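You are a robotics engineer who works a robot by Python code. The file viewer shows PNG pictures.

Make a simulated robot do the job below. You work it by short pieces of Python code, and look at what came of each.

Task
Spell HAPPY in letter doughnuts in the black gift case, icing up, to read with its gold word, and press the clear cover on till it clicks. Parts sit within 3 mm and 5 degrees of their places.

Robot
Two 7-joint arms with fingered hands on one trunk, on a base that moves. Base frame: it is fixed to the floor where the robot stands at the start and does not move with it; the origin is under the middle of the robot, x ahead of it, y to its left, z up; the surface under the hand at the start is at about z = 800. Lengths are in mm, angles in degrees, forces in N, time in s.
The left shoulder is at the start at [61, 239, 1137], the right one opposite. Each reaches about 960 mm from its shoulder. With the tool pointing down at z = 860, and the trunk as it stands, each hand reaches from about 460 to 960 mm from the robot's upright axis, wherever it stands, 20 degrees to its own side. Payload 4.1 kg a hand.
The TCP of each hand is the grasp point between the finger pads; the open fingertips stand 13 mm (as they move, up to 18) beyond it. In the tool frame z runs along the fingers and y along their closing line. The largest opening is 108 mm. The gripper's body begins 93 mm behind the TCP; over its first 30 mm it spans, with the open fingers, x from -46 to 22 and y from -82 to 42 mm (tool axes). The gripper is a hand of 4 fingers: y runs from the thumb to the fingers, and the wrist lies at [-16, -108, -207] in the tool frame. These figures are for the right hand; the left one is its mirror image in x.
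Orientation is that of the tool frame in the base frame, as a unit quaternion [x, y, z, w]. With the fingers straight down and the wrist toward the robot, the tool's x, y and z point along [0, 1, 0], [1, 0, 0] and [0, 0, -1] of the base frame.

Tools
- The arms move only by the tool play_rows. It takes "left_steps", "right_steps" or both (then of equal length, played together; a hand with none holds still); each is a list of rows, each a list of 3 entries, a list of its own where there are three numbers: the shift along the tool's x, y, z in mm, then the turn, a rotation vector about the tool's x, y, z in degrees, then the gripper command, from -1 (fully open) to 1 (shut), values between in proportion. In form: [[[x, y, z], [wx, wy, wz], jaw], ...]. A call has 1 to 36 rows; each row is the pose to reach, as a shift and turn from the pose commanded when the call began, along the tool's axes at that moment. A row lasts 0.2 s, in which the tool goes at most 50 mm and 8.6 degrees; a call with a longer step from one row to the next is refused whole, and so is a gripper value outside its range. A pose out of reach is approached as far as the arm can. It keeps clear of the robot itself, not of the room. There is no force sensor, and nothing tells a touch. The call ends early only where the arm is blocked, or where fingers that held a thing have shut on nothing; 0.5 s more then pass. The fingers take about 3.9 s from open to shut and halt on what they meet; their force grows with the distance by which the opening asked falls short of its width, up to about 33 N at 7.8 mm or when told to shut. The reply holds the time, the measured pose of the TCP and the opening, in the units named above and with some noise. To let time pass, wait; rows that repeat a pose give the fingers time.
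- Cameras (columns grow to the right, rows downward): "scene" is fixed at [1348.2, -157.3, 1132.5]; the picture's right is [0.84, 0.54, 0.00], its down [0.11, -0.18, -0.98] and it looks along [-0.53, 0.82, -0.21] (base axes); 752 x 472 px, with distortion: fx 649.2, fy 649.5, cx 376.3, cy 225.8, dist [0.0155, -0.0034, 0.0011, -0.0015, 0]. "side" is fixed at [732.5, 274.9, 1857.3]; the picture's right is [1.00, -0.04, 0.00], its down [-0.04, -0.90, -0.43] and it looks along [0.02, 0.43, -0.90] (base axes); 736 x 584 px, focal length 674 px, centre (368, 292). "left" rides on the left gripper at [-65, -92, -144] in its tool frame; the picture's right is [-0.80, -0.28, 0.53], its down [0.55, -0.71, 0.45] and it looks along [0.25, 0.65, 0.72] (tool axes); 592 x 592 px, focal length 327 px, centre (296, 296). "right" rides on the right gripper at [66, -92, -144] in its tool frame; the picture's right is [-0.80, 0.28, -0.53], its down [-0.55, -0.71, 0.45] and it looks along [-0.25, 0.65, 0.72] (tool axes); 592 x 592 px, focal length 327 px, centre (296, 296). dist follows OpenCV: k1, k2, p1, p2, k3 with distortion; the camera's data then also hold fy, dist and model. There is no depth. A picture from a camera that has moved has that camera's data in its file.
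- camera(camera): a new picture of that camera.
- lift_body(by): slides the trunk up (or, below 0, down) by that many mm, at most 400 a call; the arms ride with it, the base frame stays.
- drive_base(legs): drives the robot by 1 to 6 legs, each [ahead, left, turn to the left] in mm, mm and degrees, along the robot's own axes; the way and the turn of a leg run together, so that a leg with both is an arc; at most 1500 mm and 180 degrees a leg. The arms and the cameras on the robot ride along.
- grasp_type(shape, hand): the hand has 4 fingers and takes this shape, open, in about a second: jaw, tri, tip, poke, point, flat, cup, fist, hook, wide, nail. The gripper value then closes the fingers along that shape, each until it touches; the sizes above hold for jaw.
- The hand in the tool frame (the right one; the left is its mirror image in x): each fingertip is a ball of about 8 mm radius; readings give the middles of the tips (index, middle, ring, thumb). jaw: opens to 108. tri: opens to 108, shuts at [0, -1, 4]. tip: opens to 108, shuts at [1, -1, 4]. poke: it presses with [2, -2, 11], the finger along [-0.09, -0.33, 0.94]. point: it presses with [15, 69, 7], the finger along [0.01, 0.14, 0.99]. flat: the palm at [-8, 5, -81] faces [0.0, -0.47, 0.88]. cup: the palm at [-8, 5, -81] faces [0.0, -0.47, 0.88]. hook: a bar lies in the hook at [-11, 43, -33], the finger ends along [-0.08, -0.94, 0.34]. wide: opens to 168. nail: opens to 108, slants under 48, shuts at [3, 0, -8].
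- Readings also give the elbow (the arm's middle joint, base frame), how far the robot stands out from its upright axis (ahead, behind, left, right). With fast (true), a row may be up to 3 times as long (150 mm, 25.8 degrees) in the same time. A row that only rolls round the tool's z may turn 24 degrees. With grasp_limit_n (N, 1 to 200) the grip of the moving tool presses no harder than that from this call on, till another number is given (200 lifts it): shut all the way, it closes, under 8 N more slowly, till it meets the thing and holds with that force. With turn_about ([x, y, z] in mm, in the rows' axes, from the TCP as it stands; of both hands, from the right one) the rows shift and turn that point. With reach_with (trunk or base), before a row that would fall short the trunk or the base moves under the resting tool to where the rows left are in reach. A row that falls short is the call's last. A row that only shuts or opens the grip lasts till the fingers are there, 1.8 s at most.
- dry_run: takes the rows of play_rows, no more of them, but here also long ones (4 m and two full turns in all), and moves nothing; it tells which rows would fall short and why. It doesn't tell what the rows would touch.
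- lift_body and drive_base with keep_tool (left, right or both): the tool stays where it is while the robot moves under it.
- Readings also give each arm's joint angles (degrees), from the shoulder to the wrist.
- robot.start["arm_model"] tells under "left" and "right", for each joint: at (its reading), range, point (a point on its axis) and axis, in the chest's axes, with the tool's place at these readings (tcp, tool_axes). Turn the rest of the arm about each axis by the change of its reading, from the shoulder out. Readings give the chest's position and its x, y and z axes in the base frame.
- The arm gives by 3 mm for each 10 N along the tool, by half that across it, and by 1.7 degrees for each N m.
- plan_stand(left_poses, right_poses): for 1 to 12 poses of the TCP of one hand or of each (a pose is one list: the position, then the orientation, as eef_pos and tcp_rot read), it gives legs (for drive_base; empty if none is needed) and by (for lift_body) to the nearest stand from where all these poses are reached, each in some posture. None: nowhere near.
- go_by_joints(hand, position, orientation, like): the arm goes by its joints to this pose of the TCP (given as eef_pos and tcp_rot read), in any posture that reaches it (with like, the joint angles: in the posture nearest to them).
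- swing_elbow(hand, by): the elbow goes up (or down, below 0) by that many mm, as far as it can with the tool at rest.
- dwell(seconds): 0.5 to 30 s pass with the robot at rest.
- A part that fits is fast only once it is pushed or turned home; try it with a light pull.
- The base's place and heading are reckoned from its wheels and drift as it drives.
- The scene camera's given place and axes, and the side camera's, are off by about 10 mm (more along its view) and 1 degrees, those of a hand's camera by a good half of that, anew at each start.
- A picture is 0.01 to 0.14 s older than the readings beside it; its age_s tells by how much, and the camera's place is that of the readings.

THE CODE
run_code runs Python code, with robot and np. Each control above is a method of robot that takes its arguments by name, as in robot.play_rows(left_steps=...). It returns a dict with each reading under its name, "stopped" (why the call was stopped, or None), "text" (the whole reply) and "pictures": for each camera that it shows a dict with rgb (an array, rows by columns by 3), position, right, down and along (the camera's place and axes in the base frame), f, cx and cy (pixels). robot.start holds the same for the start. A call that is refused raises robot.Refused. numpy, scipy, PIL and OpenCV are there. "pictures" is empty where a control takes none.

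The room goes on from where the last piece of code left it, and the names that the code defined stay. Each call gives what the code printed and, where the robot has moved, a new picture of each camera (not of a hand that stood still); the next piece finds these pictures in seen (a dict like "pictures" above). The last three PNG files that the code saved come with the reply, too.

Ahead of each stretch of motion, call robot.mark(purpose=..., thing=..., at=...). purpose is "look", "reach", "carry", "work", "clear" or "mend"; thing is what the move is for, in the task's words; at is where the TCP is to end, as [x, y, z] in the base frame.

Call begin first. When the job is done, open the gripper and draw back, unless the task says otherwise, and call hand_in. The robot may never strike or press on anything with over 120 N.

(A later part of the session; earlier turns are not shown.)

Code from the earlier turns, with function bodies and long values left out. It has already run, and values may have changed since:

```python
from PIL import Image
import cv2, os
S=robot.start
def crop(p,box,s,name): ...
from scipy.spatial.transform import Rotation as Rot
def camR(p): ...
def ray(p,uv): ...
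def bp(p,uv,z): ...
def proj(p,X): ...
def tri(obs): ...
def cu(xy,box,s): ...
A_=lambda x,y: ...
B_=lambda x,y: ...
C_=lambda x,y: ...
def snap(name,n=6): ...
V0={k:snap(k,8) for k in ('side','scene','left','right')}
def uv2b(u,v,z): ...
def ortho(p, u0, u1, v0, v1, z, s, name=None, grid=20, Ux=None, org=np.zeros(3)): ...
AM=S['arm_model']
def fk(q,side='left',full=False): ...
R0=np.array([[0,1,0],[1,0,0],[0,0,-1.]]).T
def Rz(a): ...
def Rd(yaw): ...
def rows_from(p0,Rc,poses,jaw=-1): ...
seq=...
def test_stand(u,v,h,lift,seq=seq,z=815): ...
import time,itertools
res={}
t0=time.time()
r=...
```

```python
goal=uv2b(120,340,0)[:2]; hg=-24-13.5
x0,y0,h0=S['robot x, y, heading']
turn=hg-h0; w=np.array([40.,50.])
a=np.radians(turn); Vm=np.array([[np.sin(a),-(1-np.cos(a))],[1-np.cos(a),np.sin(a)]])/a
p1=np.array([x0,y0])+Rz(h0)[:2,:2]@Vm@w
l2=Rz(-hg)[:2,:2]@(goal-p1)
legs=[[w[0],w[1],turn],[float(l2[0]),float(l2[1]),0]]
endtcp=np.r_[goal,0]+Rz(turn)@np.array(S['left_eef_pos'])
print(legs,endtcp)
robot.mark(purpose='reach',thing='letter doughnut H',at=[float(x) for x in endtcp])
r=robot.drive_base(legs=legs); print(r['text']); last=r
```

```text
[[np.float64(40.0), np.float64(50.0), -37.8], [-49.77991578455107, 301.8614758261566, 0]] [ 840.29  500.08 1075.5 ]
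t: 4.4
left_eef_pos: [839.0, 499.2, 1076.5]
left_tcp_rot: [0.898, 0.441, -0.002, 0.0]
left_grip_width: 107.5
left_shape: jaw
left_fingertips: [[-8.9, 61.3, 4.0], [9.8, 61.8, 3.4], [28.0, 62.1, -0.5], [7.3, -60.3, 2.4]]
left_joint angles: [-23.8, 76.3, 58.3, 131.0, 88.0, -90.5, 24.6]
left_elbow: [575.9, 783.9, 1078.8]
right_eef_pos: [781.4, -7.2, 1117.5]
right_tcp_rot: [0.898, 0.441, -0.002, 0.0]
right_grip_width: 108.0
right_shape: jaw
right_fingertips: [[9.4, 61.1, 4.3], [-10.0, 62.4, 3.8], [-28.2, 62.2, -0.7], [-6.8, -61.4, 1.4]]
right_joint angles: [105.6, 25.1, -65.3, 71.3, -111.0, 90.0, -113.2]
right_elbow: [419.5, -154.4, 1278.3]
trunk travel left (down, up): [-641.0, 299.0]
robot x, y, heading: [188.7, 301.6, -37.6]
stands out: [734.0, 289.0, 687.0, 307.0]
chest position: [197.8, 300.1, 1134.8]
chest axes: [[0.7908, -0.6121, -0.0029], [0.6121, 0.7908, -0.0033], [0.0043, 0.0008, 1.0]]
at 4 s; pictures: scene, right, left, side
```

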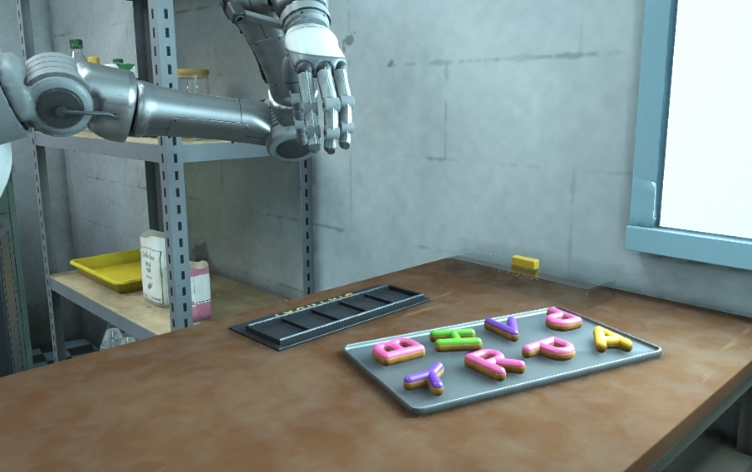

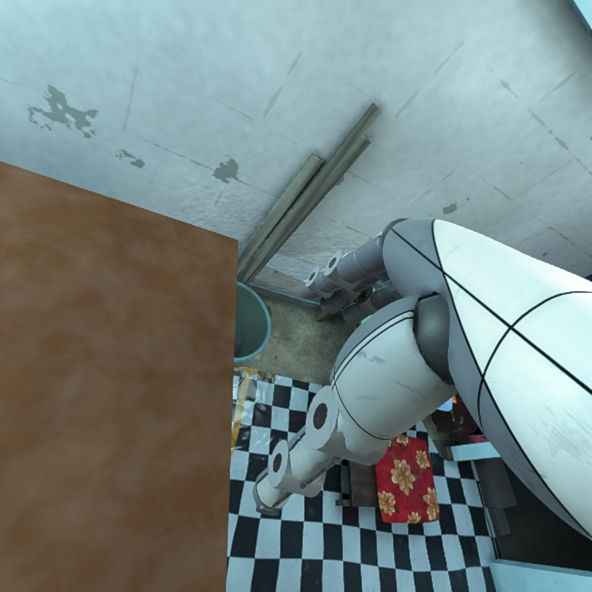

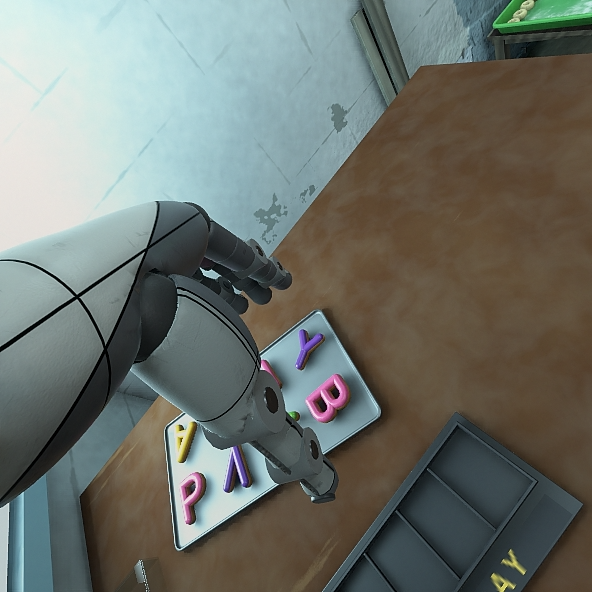

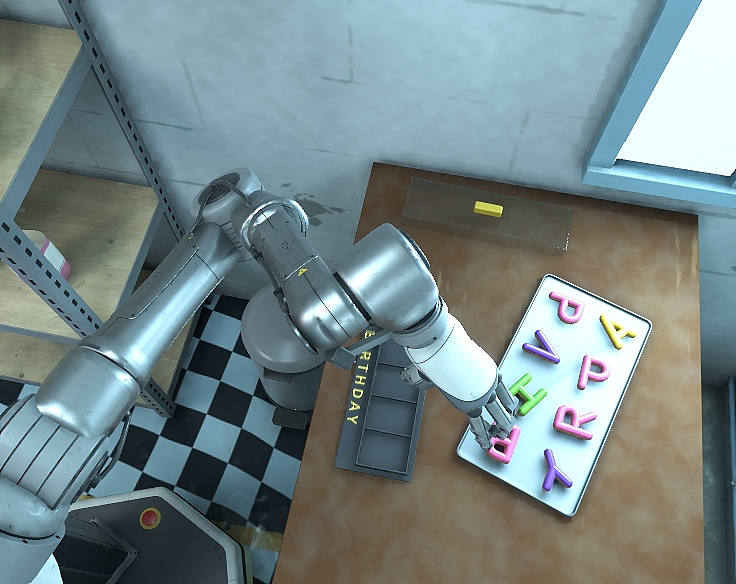

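```python
VIEWS=[]
def state(r):
    return dict(p=np.array(r['left_eef_pos']),R=Rot.from_quat(r['left_tcp_rot']).as_matrix(),tips=np.array(r['left_fingertips']),w=r['left_grip_width'],q=np.array(r['left_joint angles']))
def keep(name,n=4):
    v={k:snap(k,n) for k in ('left','side','scene')}; v['st']=state(last); v['name']=name; VIEWS.append(v)
    s=v['st']; print(len(VIEWS)-1,name,'cam in tool',s['R'].T@(v['left']['position']-s['p']),Rot.from_matrix(s['R'].T@camR(v['left'])).as_rotvec(degrees=True))
    return v
v=keep('stand')
s0=state(S); print(s0['R'].T@(V0['left']['position']-s0['p']),Rot.from_matrix(s0['R'].T@camR(V0['left'])).as_rotvec(degrees=True))
print(last['left_tcp_rot'],last['left_eef_pos'],v['left']['position'],seen['left']['position'],v['left']['along'].tolist())
st=state(last)
poses=[(uv2b(a,b,812),Rd(y-13.5)) for n,a,b,y in seq]
print(robot.dry_run(left_steps=rows_from(st['p'],st['R'],poses))['text'])
def mark_pts(p,X,box,s,name,rad=None):
    im=np.array(Image.fromarray(p['rgb']).crop(box).resize((int((box[2]-box[0])*s),int((box[3]-box[1])*s)),Image.BICUBIC))
    for x,q in zip(np.atleast_2d(X),proj(p,X)):
        c=((q-np.array(box[:2]))*s); d=(x-p['position'])@p['along']
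        cv2.circle(im,(int(c[0]),int(c[1])),2,(255,0,0),-1)
        if rad: cv2.circle(im,(int(c[0]),int(c[1])),int(rad*p['f']/d*s),(255,0,0),1)
    Image.fromarray(im).save(name)
tips=st['p']+st['tips']@st['R'].T
mark_pts(v['left'],tips,(180,200,400,520),4,'a.png',8)
mark_pts(v['scene'],tips,(260,20,380,170),7,'b.png',8)
crop(v['left'],(310,390,592,592),4.5,'c.png')
```

```text
0 stand cam in tool [ -67.2   -89.51 -143.1 ] [ -34.28  -48.1  -141.28]
[ -64.99  -89.71 -145.87] [ -34.2   -48.22 -141.28]
[0.898, 0.441, -0.002, 0.0] [839.0, 499.2, 1076.5] [ 727.6  501.  1220. ] [ 727.6  501.  1220. ] [0.6635, -0.2014, -0.7205]
every row is in reach
left fingertips at the last pose, as now bent (base frame): [[850.0, 588.0, 809.0], [856.0, 606.0, 809.0], [860.0, 623.0, 813.0], [736.0, 632.0, 811.0]]
at 4 s; pictures: scene, side, a.png, b.png, c.png
```

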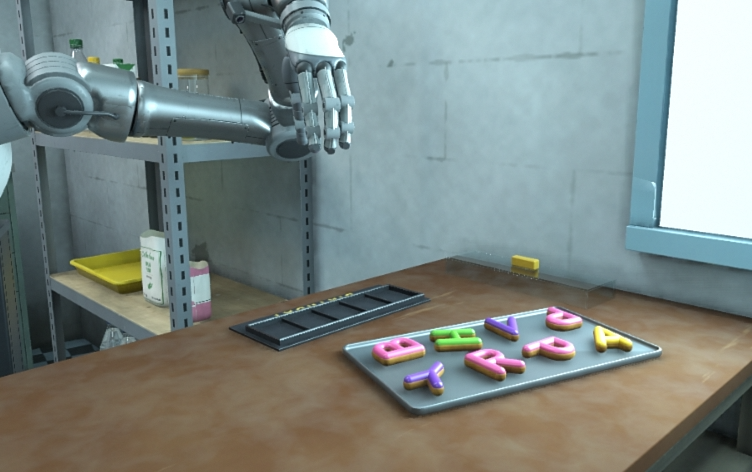

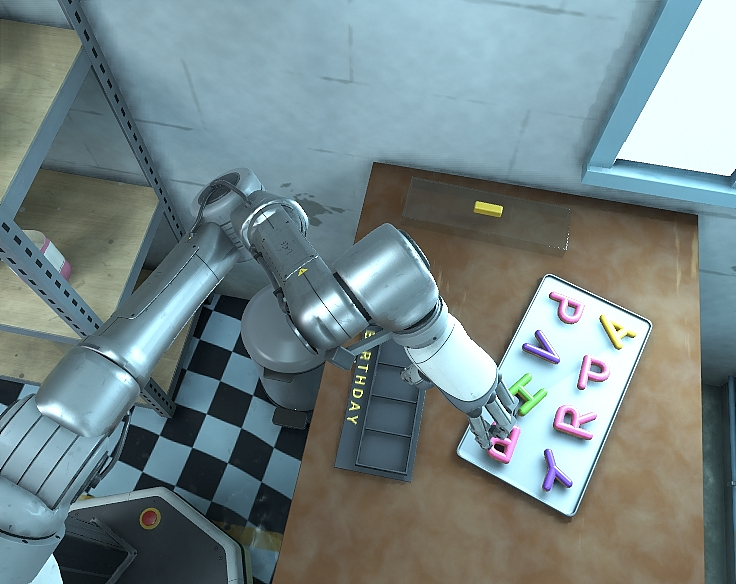

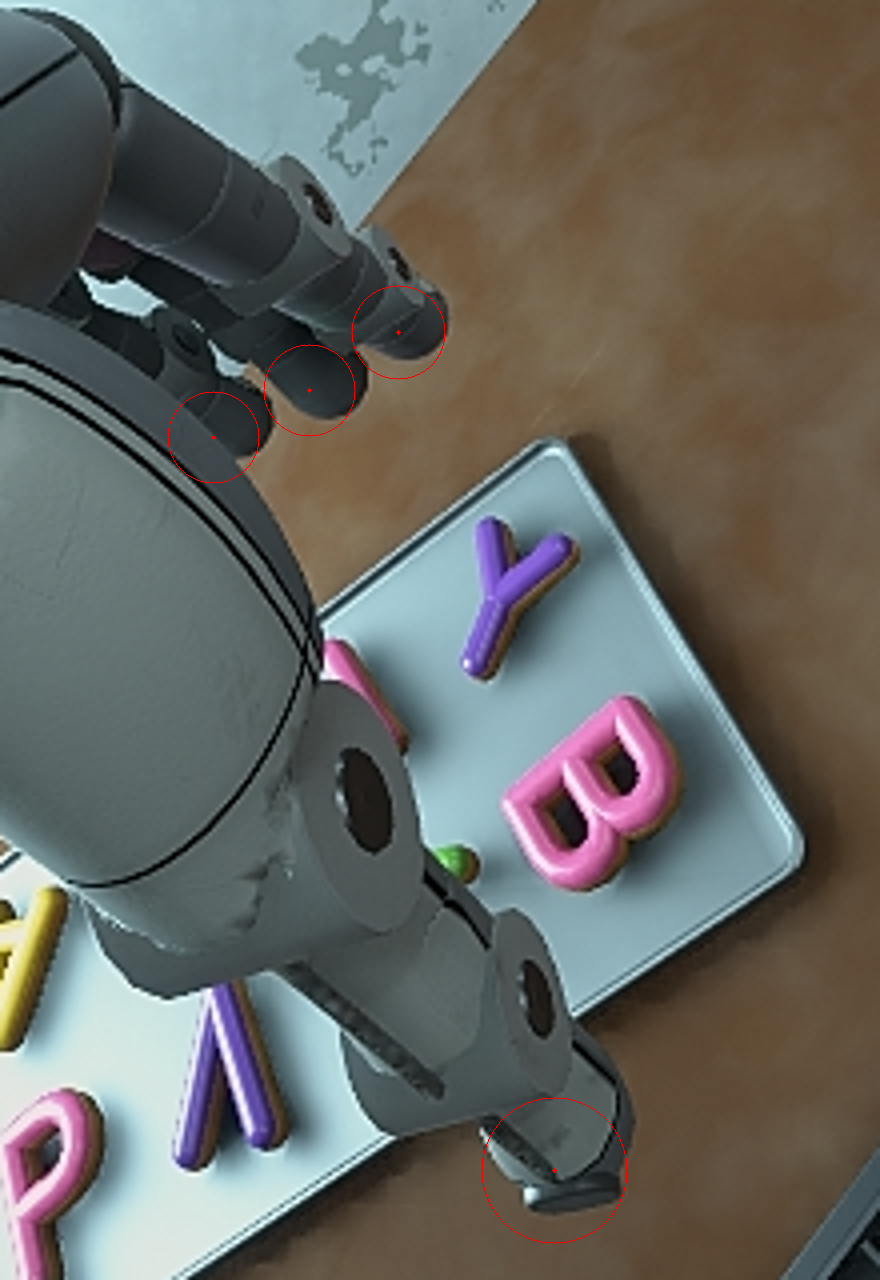

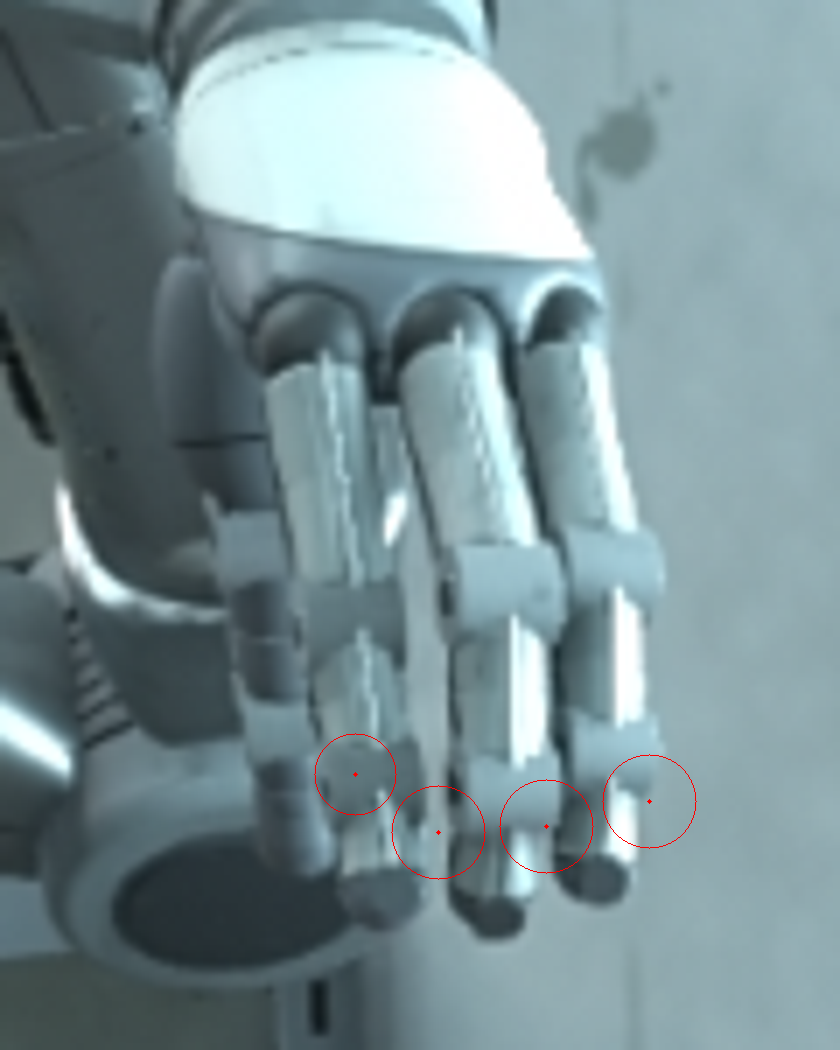

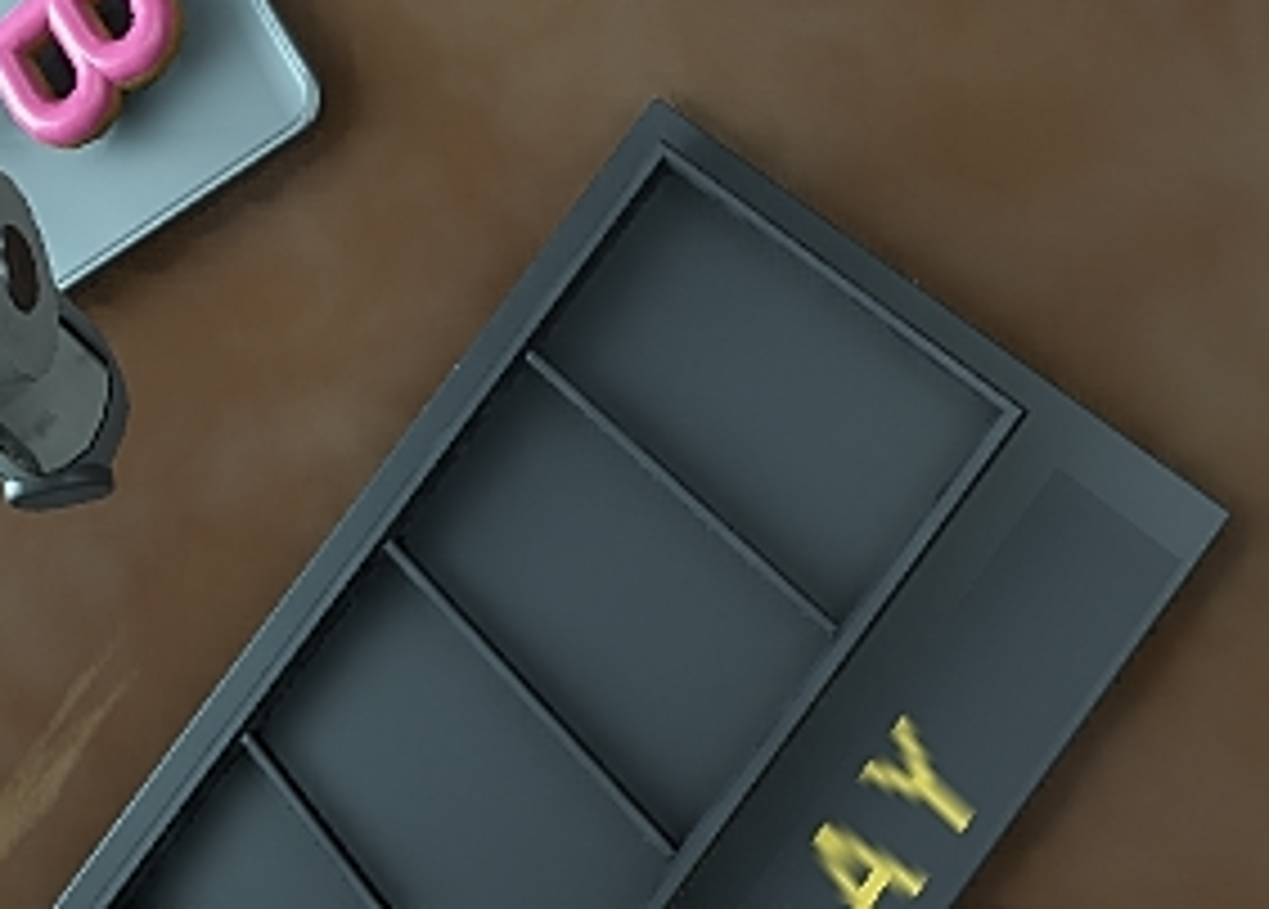

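```python
from scipy.spatial.transform import Slerp
CMD=dict(p=np.array([839.0,499.2,1076.5]),R=Rd(-37.7),jaw=-1.0)
LOG=[]
def J(w): return float(np.clip(1-2*w/108,-1,1))
def play(poses,dry=False,**kw):
    global last
    rows=[[[float(x) for x in CMD['R'].T@(p-CMD['p'])],[float(x) for x in Rot.from_matrix(CMD['R'].T@R).as_rotvec(degrees=True)],float(j)] for p,R,j in poses]
    if dry:
        r=robot.dry_run(left_steps=rows); print(len(rows),'rows:',r['text'].split('\n')[0]); return r
    r=robot.play_rows(left_steps=rows,**kw); last=r
    CMD.update(p=poses[-1][0].copy(),R=poses[-1][1].copy(),jaw=poses[-1][2])
    s=state(r); LOG.append((dict(CMD),s,r['pictures'].get('left')))
    print('rows',len(rows),'stopped',r['stopped'],'t',r['t'],'pos',s['p'],'err',s['p']-CMD['p'],'roterr',Rot.from_matrix(s['R']@CMD['R'].T).as_rotvec(degrees=True),'w',s['w'],'\n tips',s['tips'].tolist(),'\n q',s['q'],'elbow',r['left_elbow'],'chest',r['chest position'])
    return r
def path(ctrl,R1=None,jaw=None,vmax=40,wmax=7.5,rspan=(0,1),jspan=(0,1),nmin=2):
    # Bezier path from the commanded pose through control points, eased
    P=np.array([CMD['p']]+[np.array(c,float) for c in ctrl]); R1=CMD['R'] if R1 is None else R1; jaw=CMD['jaw'] if jaw is None else jaw
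    t=np.linspace(0,1,801); Q=np.repeat(P[None],len(t),0)
    while Q.shape[1]>1: Q=Q[:,:-1]*(1-t)[:,None,None]+Q[:,1:]*t[:,None,None]
    Q=Q[:,0]; d=np.r_[0,np.linalg.norm(np.diff(Q,axis=0),axis=1)]; L=d.sum(); s=np.cumsum(d)/L if L>1e-6 else t
    rv=Rot.from_matrix(R1@CMD['R'].T).as_rotvec(); ang=np.degrees(np.linalg.norm(rv))
    fr=np.clip((s-rspan[0])/(rspan[1]-rspan[0]),0,1); fj=np.clip((s-jspan[0])/(jspan[1]-jspan[0]),0,1)
    c=np.cumsum(np.maximum(np.maximum(d/vmax,np.r_[0,np.diff(fr)]*ang/wmax),1e-9)); C=c[-1]
    n=max(nmin,int(np.ceil(C+2 if C>2 else C*2)))
    wgt=np.array([min(1,(i+1)/3,(n-i)/3) for i in range(n)]); cc=np.cumsum(wgt)/wgt.sum()*C
    out=[]
    for x in cc:
        p=np.array([np.interp(x,c,Q[:,k]) for k in range(3)])
        out.append((p,Rot.from_rotvec(rv*np.interp(x,c,fr)).as_matrix()@CMD['R'],CMD['jaw']+(jaw-CMD['jaw'])*np.interp(x,c,fj)))
    return out
def mark(purpose,thing,at): robot.mark(purpose=purpose,thing=thing,at=[round(float(x),1) for x in at])
pH=uv2b(837,797,810)
mark('reach','letter doughnut H',pH)
last=robot.grasp_type(shape='tip',hand='left'); print(last['text'])
v=keep('stand_tip')
ps=path([pH+[0,0,170],pH+[0,0,85]],Rd(51-13.5),J(28),rspan=(0,0.95),jspan=(0,0.7),vmax=35)
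play(ps,dry=True)
r=play(ps); v=keep('H_hover')
```

```text
t: 5.3
left_eef_pos: [837.4, 497.9, 1076.7]
left_tcp_rot: [0.898, 0.441, -0.001, -0.001]
left_grip_width: 100.6
left_shape: tip
left_fingertips: [[0.4, 60.3, 2.8], [10.1, -4.7, -46.6], [27.2, -7.6, -54.1], [7.3, -60.3, 2.4]]
left_joint angles: [-23.8, 76.3, 58.3, 131.1, 88.0, -90.5, 24.7]
left_elbow: [575.9, 783.9, 1078.8]
right_eef_pos: [781.0, -9.0, 1118.3]
right_tcp_rot: [0.898, 0.441, -0.001, -0.001]
right_grip_width: 108.0
right_shape: jaw
right_fingertips: [[9.4, 61.1, 4.3], [-10.0, 62.4, 3.8], [-28.2, 62.2, -0.7], [-6.8, -61.4, 1.4]]
right_joint angles: [105.5, 25.2, -65.3, 71.4, -111.0, 89.9, -113.2]
right_elbow: [421.6, -156.9, 1279.9]
trunk travel left (down, up): [-641.0, 299.0]
robot x, y, heading: [188.6, 301.4, -37.7]
stands out: [735.0, 289.0, 686.0, 308.0]
chest position: [197.7, 300.1, 1134.0]
chest axes: [[0.7907, -0.6122, -0.0031], [0.6122, 0.7907, -0.0024], [0.0039, 0.0, 1.0]]
1 stand_tip cam in tool [ -65.9   -91.04 -143.77] [ -34.4   -48.18 -141.3 ]
13 rows: every row is in reach
rows 13 stopped None t 9.5 pos [998.7 578.  895.1] err [-1.23 -1.59  0.1 ] roterr [-0.21  0.1  -0.12] w 28.1 
 tips [[-1.2, 20.9, 4.2], [9.4, -4.0, -49.8], [27.6, -7.7, -60.1], [1.6, -22.1, 3.1]] 
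 q [ -8.5  85.    1.5 108.6  46.2 -86.6  93.9] elbow [636.8, 744.3, 1098.7] chest [198.1, 300.3, 1134.2]
2 H_hover cam in tool [ -66.37  -93.2  -145.25] [ -34.22  -48.19 -141.45]
at 10 s; pictures: scene, left, side
```

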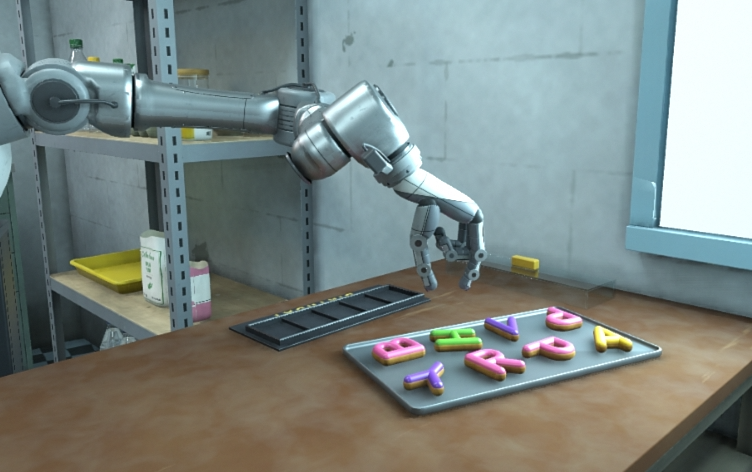

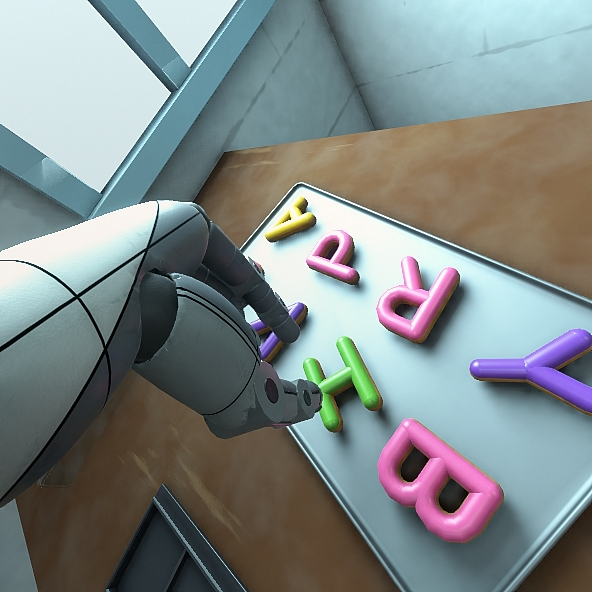

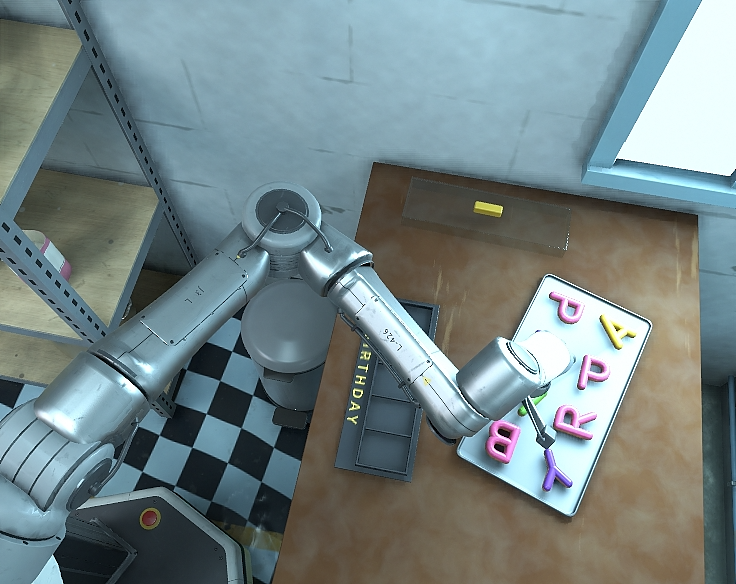

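```python
crop(v['left'],(250,180,480,450),4.5,'a.png')
crop(v['left'],(360,310,592,560),4.5,'b.png')
crop(V0['scene'],(365,300,640,400),5.5,'c.png')
for w in VIEWS: print(w['left']['position'],w['left']['along'].tolist())
print(CMD['R'].T@(v['left']['position']-CMD['p']))
```

```text
[ 727.6  501.  1220. ] [0.6635, -0.2014, -0.7205]
[ 725.45  501.27 1220.77] [0.6655, -0.19892500000000002, -0.7194]
[ 965.2  469.2 1040.8] [0.3638, 0.5894, -0.7213]
[ -66.43  -94.75 -145.8 ]
at 10 s; pictures: a.png, b.png, c.png
```

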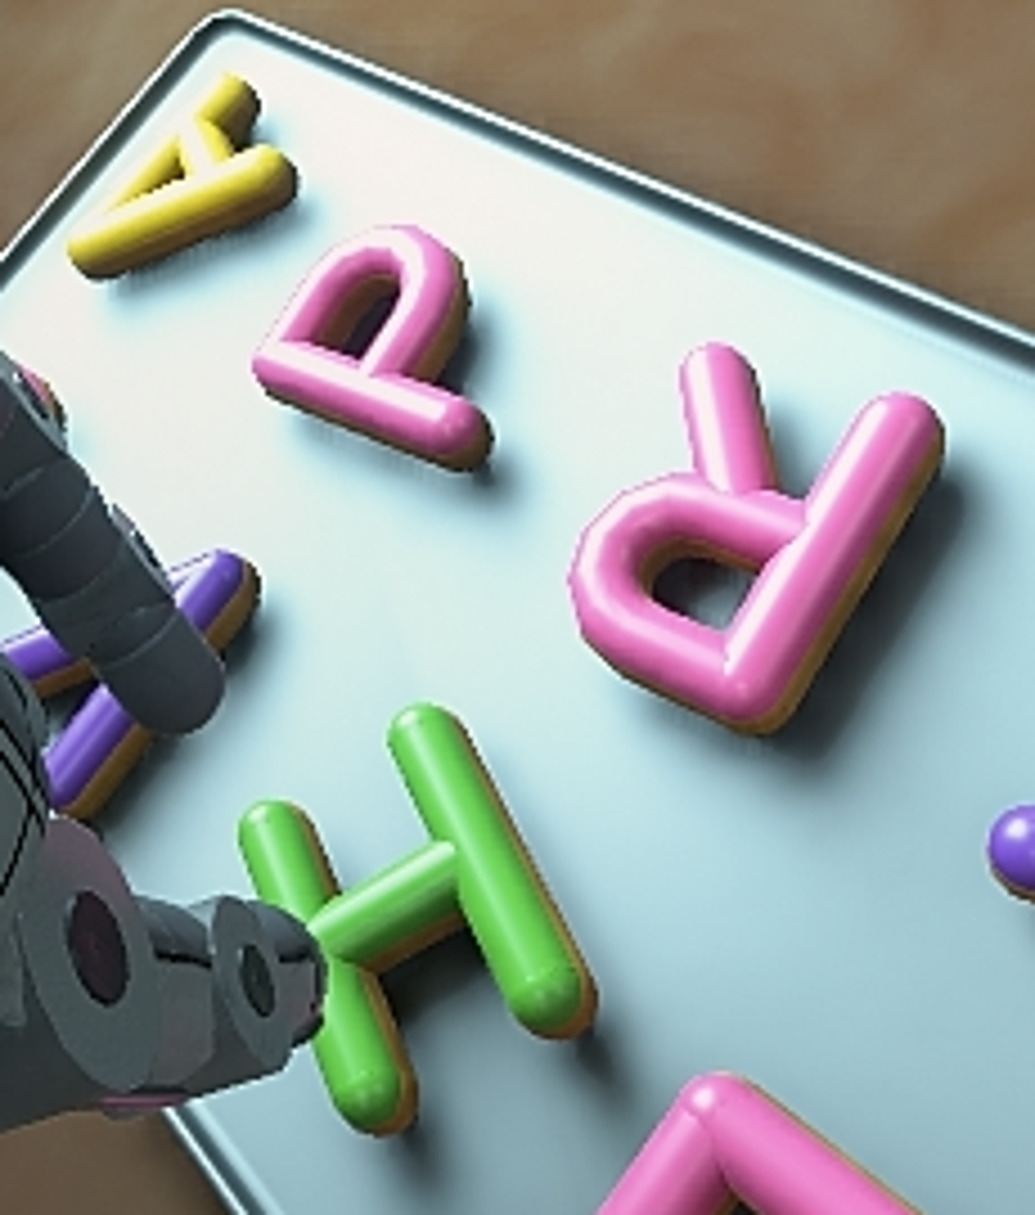

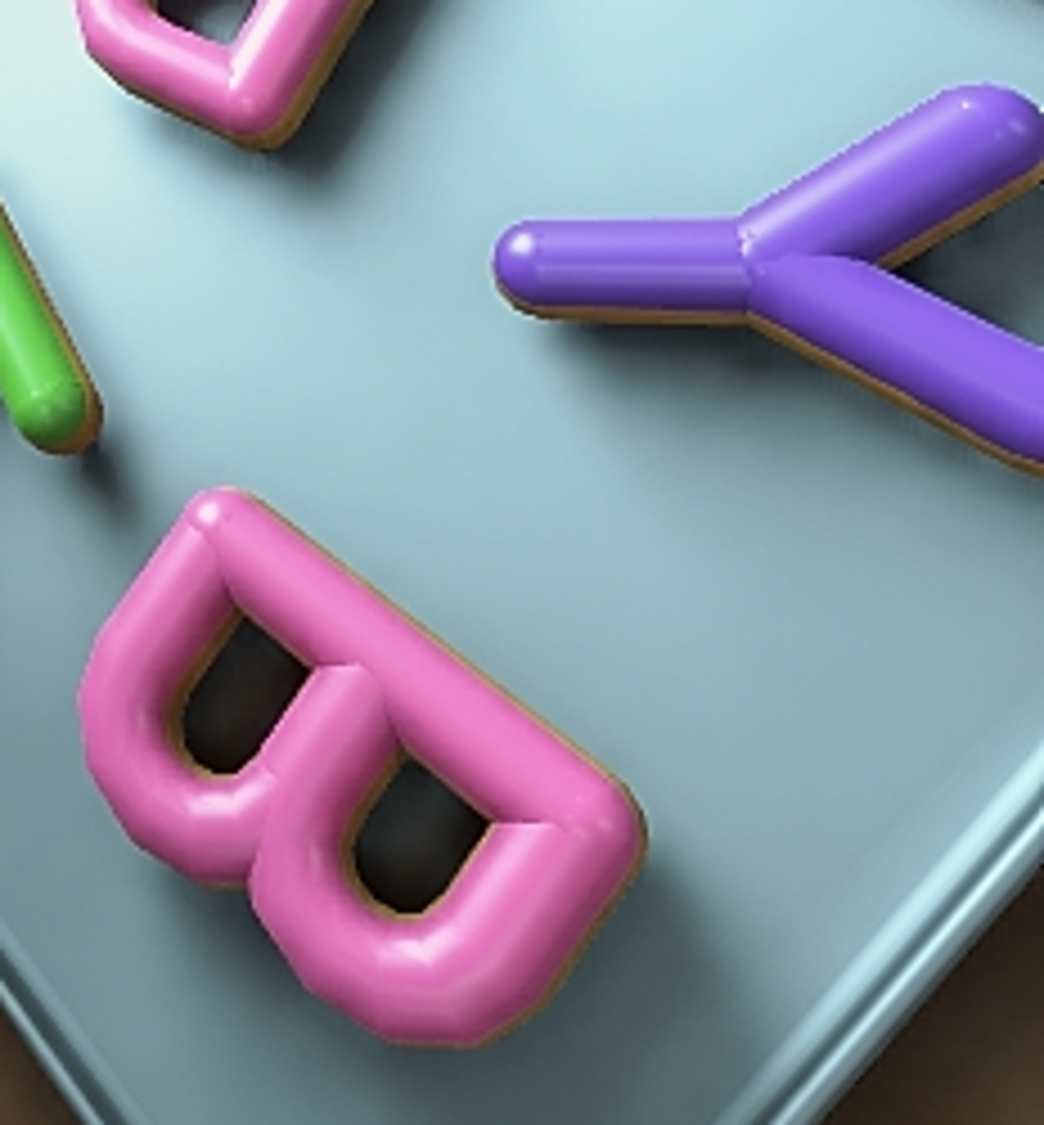

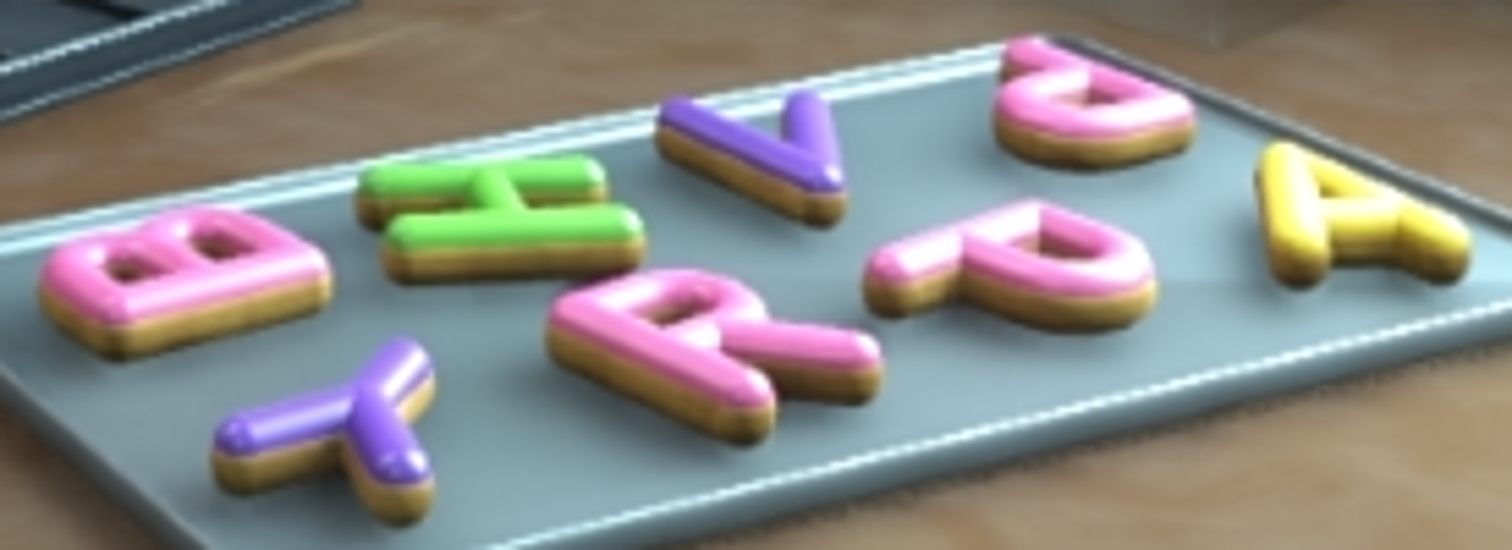

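```python
from scipy.ndimage import map_coordinates, gaussian_filter
PAR={}; PRI={}
def addp(n,val,sd,mu=None):
    PAR[n]=np.atleast_1d(np.array(val,float)); PRI[n]=(PAR[n].copy() if mu is None else np.atleast_1d(np.array(mu,float)),np.broadcast_to(np.array(sd,float),PAR[n].shape).copy())
addp('he',np.zeros(6),[4,4,4,.6,.6,.6]); addp('side',np.zeros(6),[20,20,20,1.5,1.5,1.5]); addp('scene',np.zeros(6),[20,20,20,1.5,1.5,1.5])
HE_t=np.array([-65.8,-91.5,-144.3]); HE_R=Rot.from_rotvec([-34.27,-48.17,-141.33],degrees=True).as_matrix()
addp('ab',[16.7,24.7],2); addp('lay',[6.4,11.5,5.8,13.],[1,2,1,2]) # r dough, upper dough z, r icing, icing z
addp('shA',[-9],5); addp('shP',[2,-2.5],4); addp('shY',[0],4); addp('shR',[-1],5); addp('shB',[1,2,14,3],4)
def arc(x0,x1,yt,yb): 
    t=np.linspace(np.pi/2,-np.pi/2,7); return [(x0+(x1-x0)*np.cos(k),(yt+yb)/2+(yt-yb)/2*np.sin(k)) for k in t]
def strokes(ch):
    a,b=PAR['ab']
    if ch=='H': L=[[(-a,-b),(-a,b)],[(a,-b),(a,b)],[(-a,0),(a,0)]]
    if ch=='A': y=PAR['shA'][0]; x=a*(b-y)/2/b; L=[[(-a,-b),(0,b),(a,-b)],[(-x,y),(x,y)]]
    if ch=='V': L=[[(-a,b),(0,-b),(a,b)]]
    if ch=='Y': y=PAR['shY'][0]; L=[[(-a,b),(0,y),(a,b)],[(0,y),(0,-b)]]
    if ch in 'PR':
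        x0,y=PAR['shP']; L=[[(-a,-b),(-a,b)]+arc(x0,a,b,y)+[(-a,y)]]
        if ch=='R': L.append([(PAR['shR'][0],y),(a,-b)])
    if ch=='B':
        y,x0,x1,x2=PAR['shB']; L=[[(-a,-b),(-a,b)]+arc(x0,x1,b,y)+[(-a,y)],[(-a,y)]+arc(x2,a,y,-b)+[(-a,-b)]]
    return np.array([(l[i],l[i+1]) for l in L for i in range(len(l)-1)],float)
addp('ztray',[797],10)
for n,(a,b,y) in dict(H=(837,797,51),A=(973,939,138.5),P1=(887,961,-12.6),P2=(944,850,82.5),Y=(890,687,-66),V=(858,879,150),R=(918,767,172),B=(809,715,-103)).items():
    addp('L'+n,list(uv2b(a,b,0)[:2])+[y-13.5],[30,30,20])
def lpose(key):
    x=PAR[key]
    if key[0]=='L': return np.array([x[0],x[1],PAR['ztray'][0]]),Rz(x[2]-90)
    if key[0]=='C':
        c,Rc=casepose(); return c+Rc@np.array([x[0],x[1],0]),Rc@Rz(x[2])
    return x[:3],Rz(x[3]-90)@Rot.from_rotvec([x[4],x[5],0],degrees=True).as_matrix()
def sdf_rays(o,D,key):
    t,R=lpose(key); o=R.T@(o-t); D=D@R; sg=strokes(key[1]); r,z2,ri,zi=PAR['lay']; out=[]
    for z,rr in ((r,r),(z2,r),(zi,ri)):
        A=np.c_[sg[:,0],np.full(len(sg),z)]-o; E=np.c_[sg[:,1]-sg[:,0],np.zeros(len(sg))]
        ad=D@A.T; ed=D@E.T; aa=(A*A).sum(1)-ad**2; ae=(A*E).sum(1)-ad*ed; ee=(E*E).sum(1)-ed**2
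        s=np.clip(-ae/np.maximum(ee,1e-9),0,1); out.append(np.sqrt(np.maximum(aa+2*s*ae+s*s*ee,0)).min(1)-rr)
    return np.min(out,0)
CAM={}
def add_view(n,pic,p=None,R=None,fixed=None,sd=(.7,.7,.7,.12,.12,.12)):
    CAM[n]=dict(pic=pic,p=p,R=R,fixed=fixed)
    if fixed is None: addp('T'+n,np.zeros(6),sd)
def tcp_pose(n):
    c=CAM[n]; x=PAR['T'+n]; return c['p']+x[:3],Rot.from_rotvec(x[3:],degrees=True).as_matrix()@c['R']
def cam(n):
    c=CAM[n]; q=dict(c['pic'])
    if c['fixed']:
        x=PAR[c['fixed']]; o=q['position']+x[:3]; R=Rot.from_rotvec(x[3:],degrees=True).as_matrix()@camR(q)
    else:
        p,Rt=tcp_pose(n); x=PAR['he']; o=p+Rt@(HE_t+x[:3]); R=Rt@Rot.from_rotvec(x[3:],degrees=True).as_matrix()@HE_R
    q.update(position=o,right=R[:,0],down=R[:,1],along=R[:,2]); return q
CMD['p']=CMD['p']+np.array([-1.0,-1.0,0.2])
add_view('side0',V0['side'],fixed='side'); add_view('scene0',V0['scene'],fixed='scene')
add_view('start',V0['left'],np.array([389,550.9,1076.5]),Rd(0.0),sd=(10,10,.7,.12,.12,1))
add_view('stand',VIEWS[1]['left'],np.array([838.0,498.2,1076.7]),Rd(-37.7))
add_view('Hh',VIEWS[2]['left'],CMD['p'].copy(),CMD['R'].copy())
def outline(q,key,ss=2):
    t,R=lpose(key); bb=np.array([[x,y,z] for x in(-27,27) for y in(-35,35) for z in(0,21)])@R.T+t
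    if ((bb-q['position'])@q['along']).min()<20: return np.zeros((0,2)),np.zeros((0,2))
    uv=proj(q,bb); H,W=q['rgb'].shape[:2]; lo=np.maximum(uv.min(0),2); hi=np.minimum(uv.max(0),[W-2,H-2])
    if (hi-lo).min()<3: return np.zeros((0,2)),np.zeros((0,2))
    st=max(1.,(hi-lo).max()/110); xs=np.arange(lo[0],hi[0],st); ys=np.arange(lo[1],hi[1],st); X,Y=np.meshgrid(xs,ys)
    F=sdf_rays(q['position'],ray(q,np.c_[X.ravel(),Y.ravel()]),key).reshape(X.shape)
    gy,gx=np.gradient(F,st); g=np.hypot(gx,gy)+1e-9; m=(np.abs(F/g)<0.5*st)&(g>0.6*np.median(g))
    N=np.c_[gx[m],gy[m]]/g[m][:,None]; return np.c_[X[m],Y[m]]-N*(F/g)[m][:,None],N
def show(n,box,s,name,keys=(),pts=None,lines=None,balls=None,edges=False):
    q=cam(n) if isinstance(n,str) else n
    im=np.array(Image.fromarray(q['rgb']).crop(box).resize((int((box[2]-box[0])*s),int((box[3]-box[1])*s)),Image.BICUBIC))
    f=lambda u:tuple(np.clip(np.round((u-np.array(box[:2]))*s-.5),-1e5,1e5).astype(int).tolist())
    for k in keys:
        for u in outline(q,k)[0]: cv2.circle(im,f(u),1,(255,0,0),-1)
        if edges and (n,k) in EDG:
            for u in EDG[(n,k)]: cv2.circle(im,f(u),1,(0,0,255),-1)
    if lines is not None:
        for a,b in lines:
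            X=np.linspace(a,b,max(2,int(np.linalg.norm(a-b)/2))); X=X[(X-q['position'])@q['along']>20]
            if len(X):
                for u in proj(q,X): cv2.circle(im,f(u),1,(255,60,0),-1)
    if pts is not None:
        for u in proj(q,pts): cv2.circle(im,f(u),2,(255,255,0),-1)
    if balls is not None:
        for x in balls:
            d=x-q['position']; d/=np.linalg.norm(d); e1=np.cross(d,[0.1,0.2,1]); e1/=np.linalg.norm(e1); e2=np.cross(d,e1); t=np.linspace(0,6.283,60)[:,None]
            for u in proj(q,np.r_[x+8*(e1*np.cos(t)+e2*np.sin(t)),[x]]): cv2.circle(im,f(u),1,(255,255,0),-1)
    if name: Image.fromarray(im).save(name)
    return im
EDG={}
LK=['L'+n for n in('H','A','P1','P2','Y','V','R','B')]
tipsH=CMD['p']+VIEWS[2]['st']['tips'][[0,3]]@CMD['R'].T
show('Hh',(240,180,592,560),3.2,'a.png',LK,balls=tipsH)
add_view('sceneH',VIEWS[2]['scene'],fixed='scene')
show('sceneH',(400,240,500,310),12,'b.png',balls=tipsH)
crop(VIEWS[2]['left'],(95,475,255,592),8,'c.png')
```

```text
at 10 s; pictures: a.png, b.png, c.png
```

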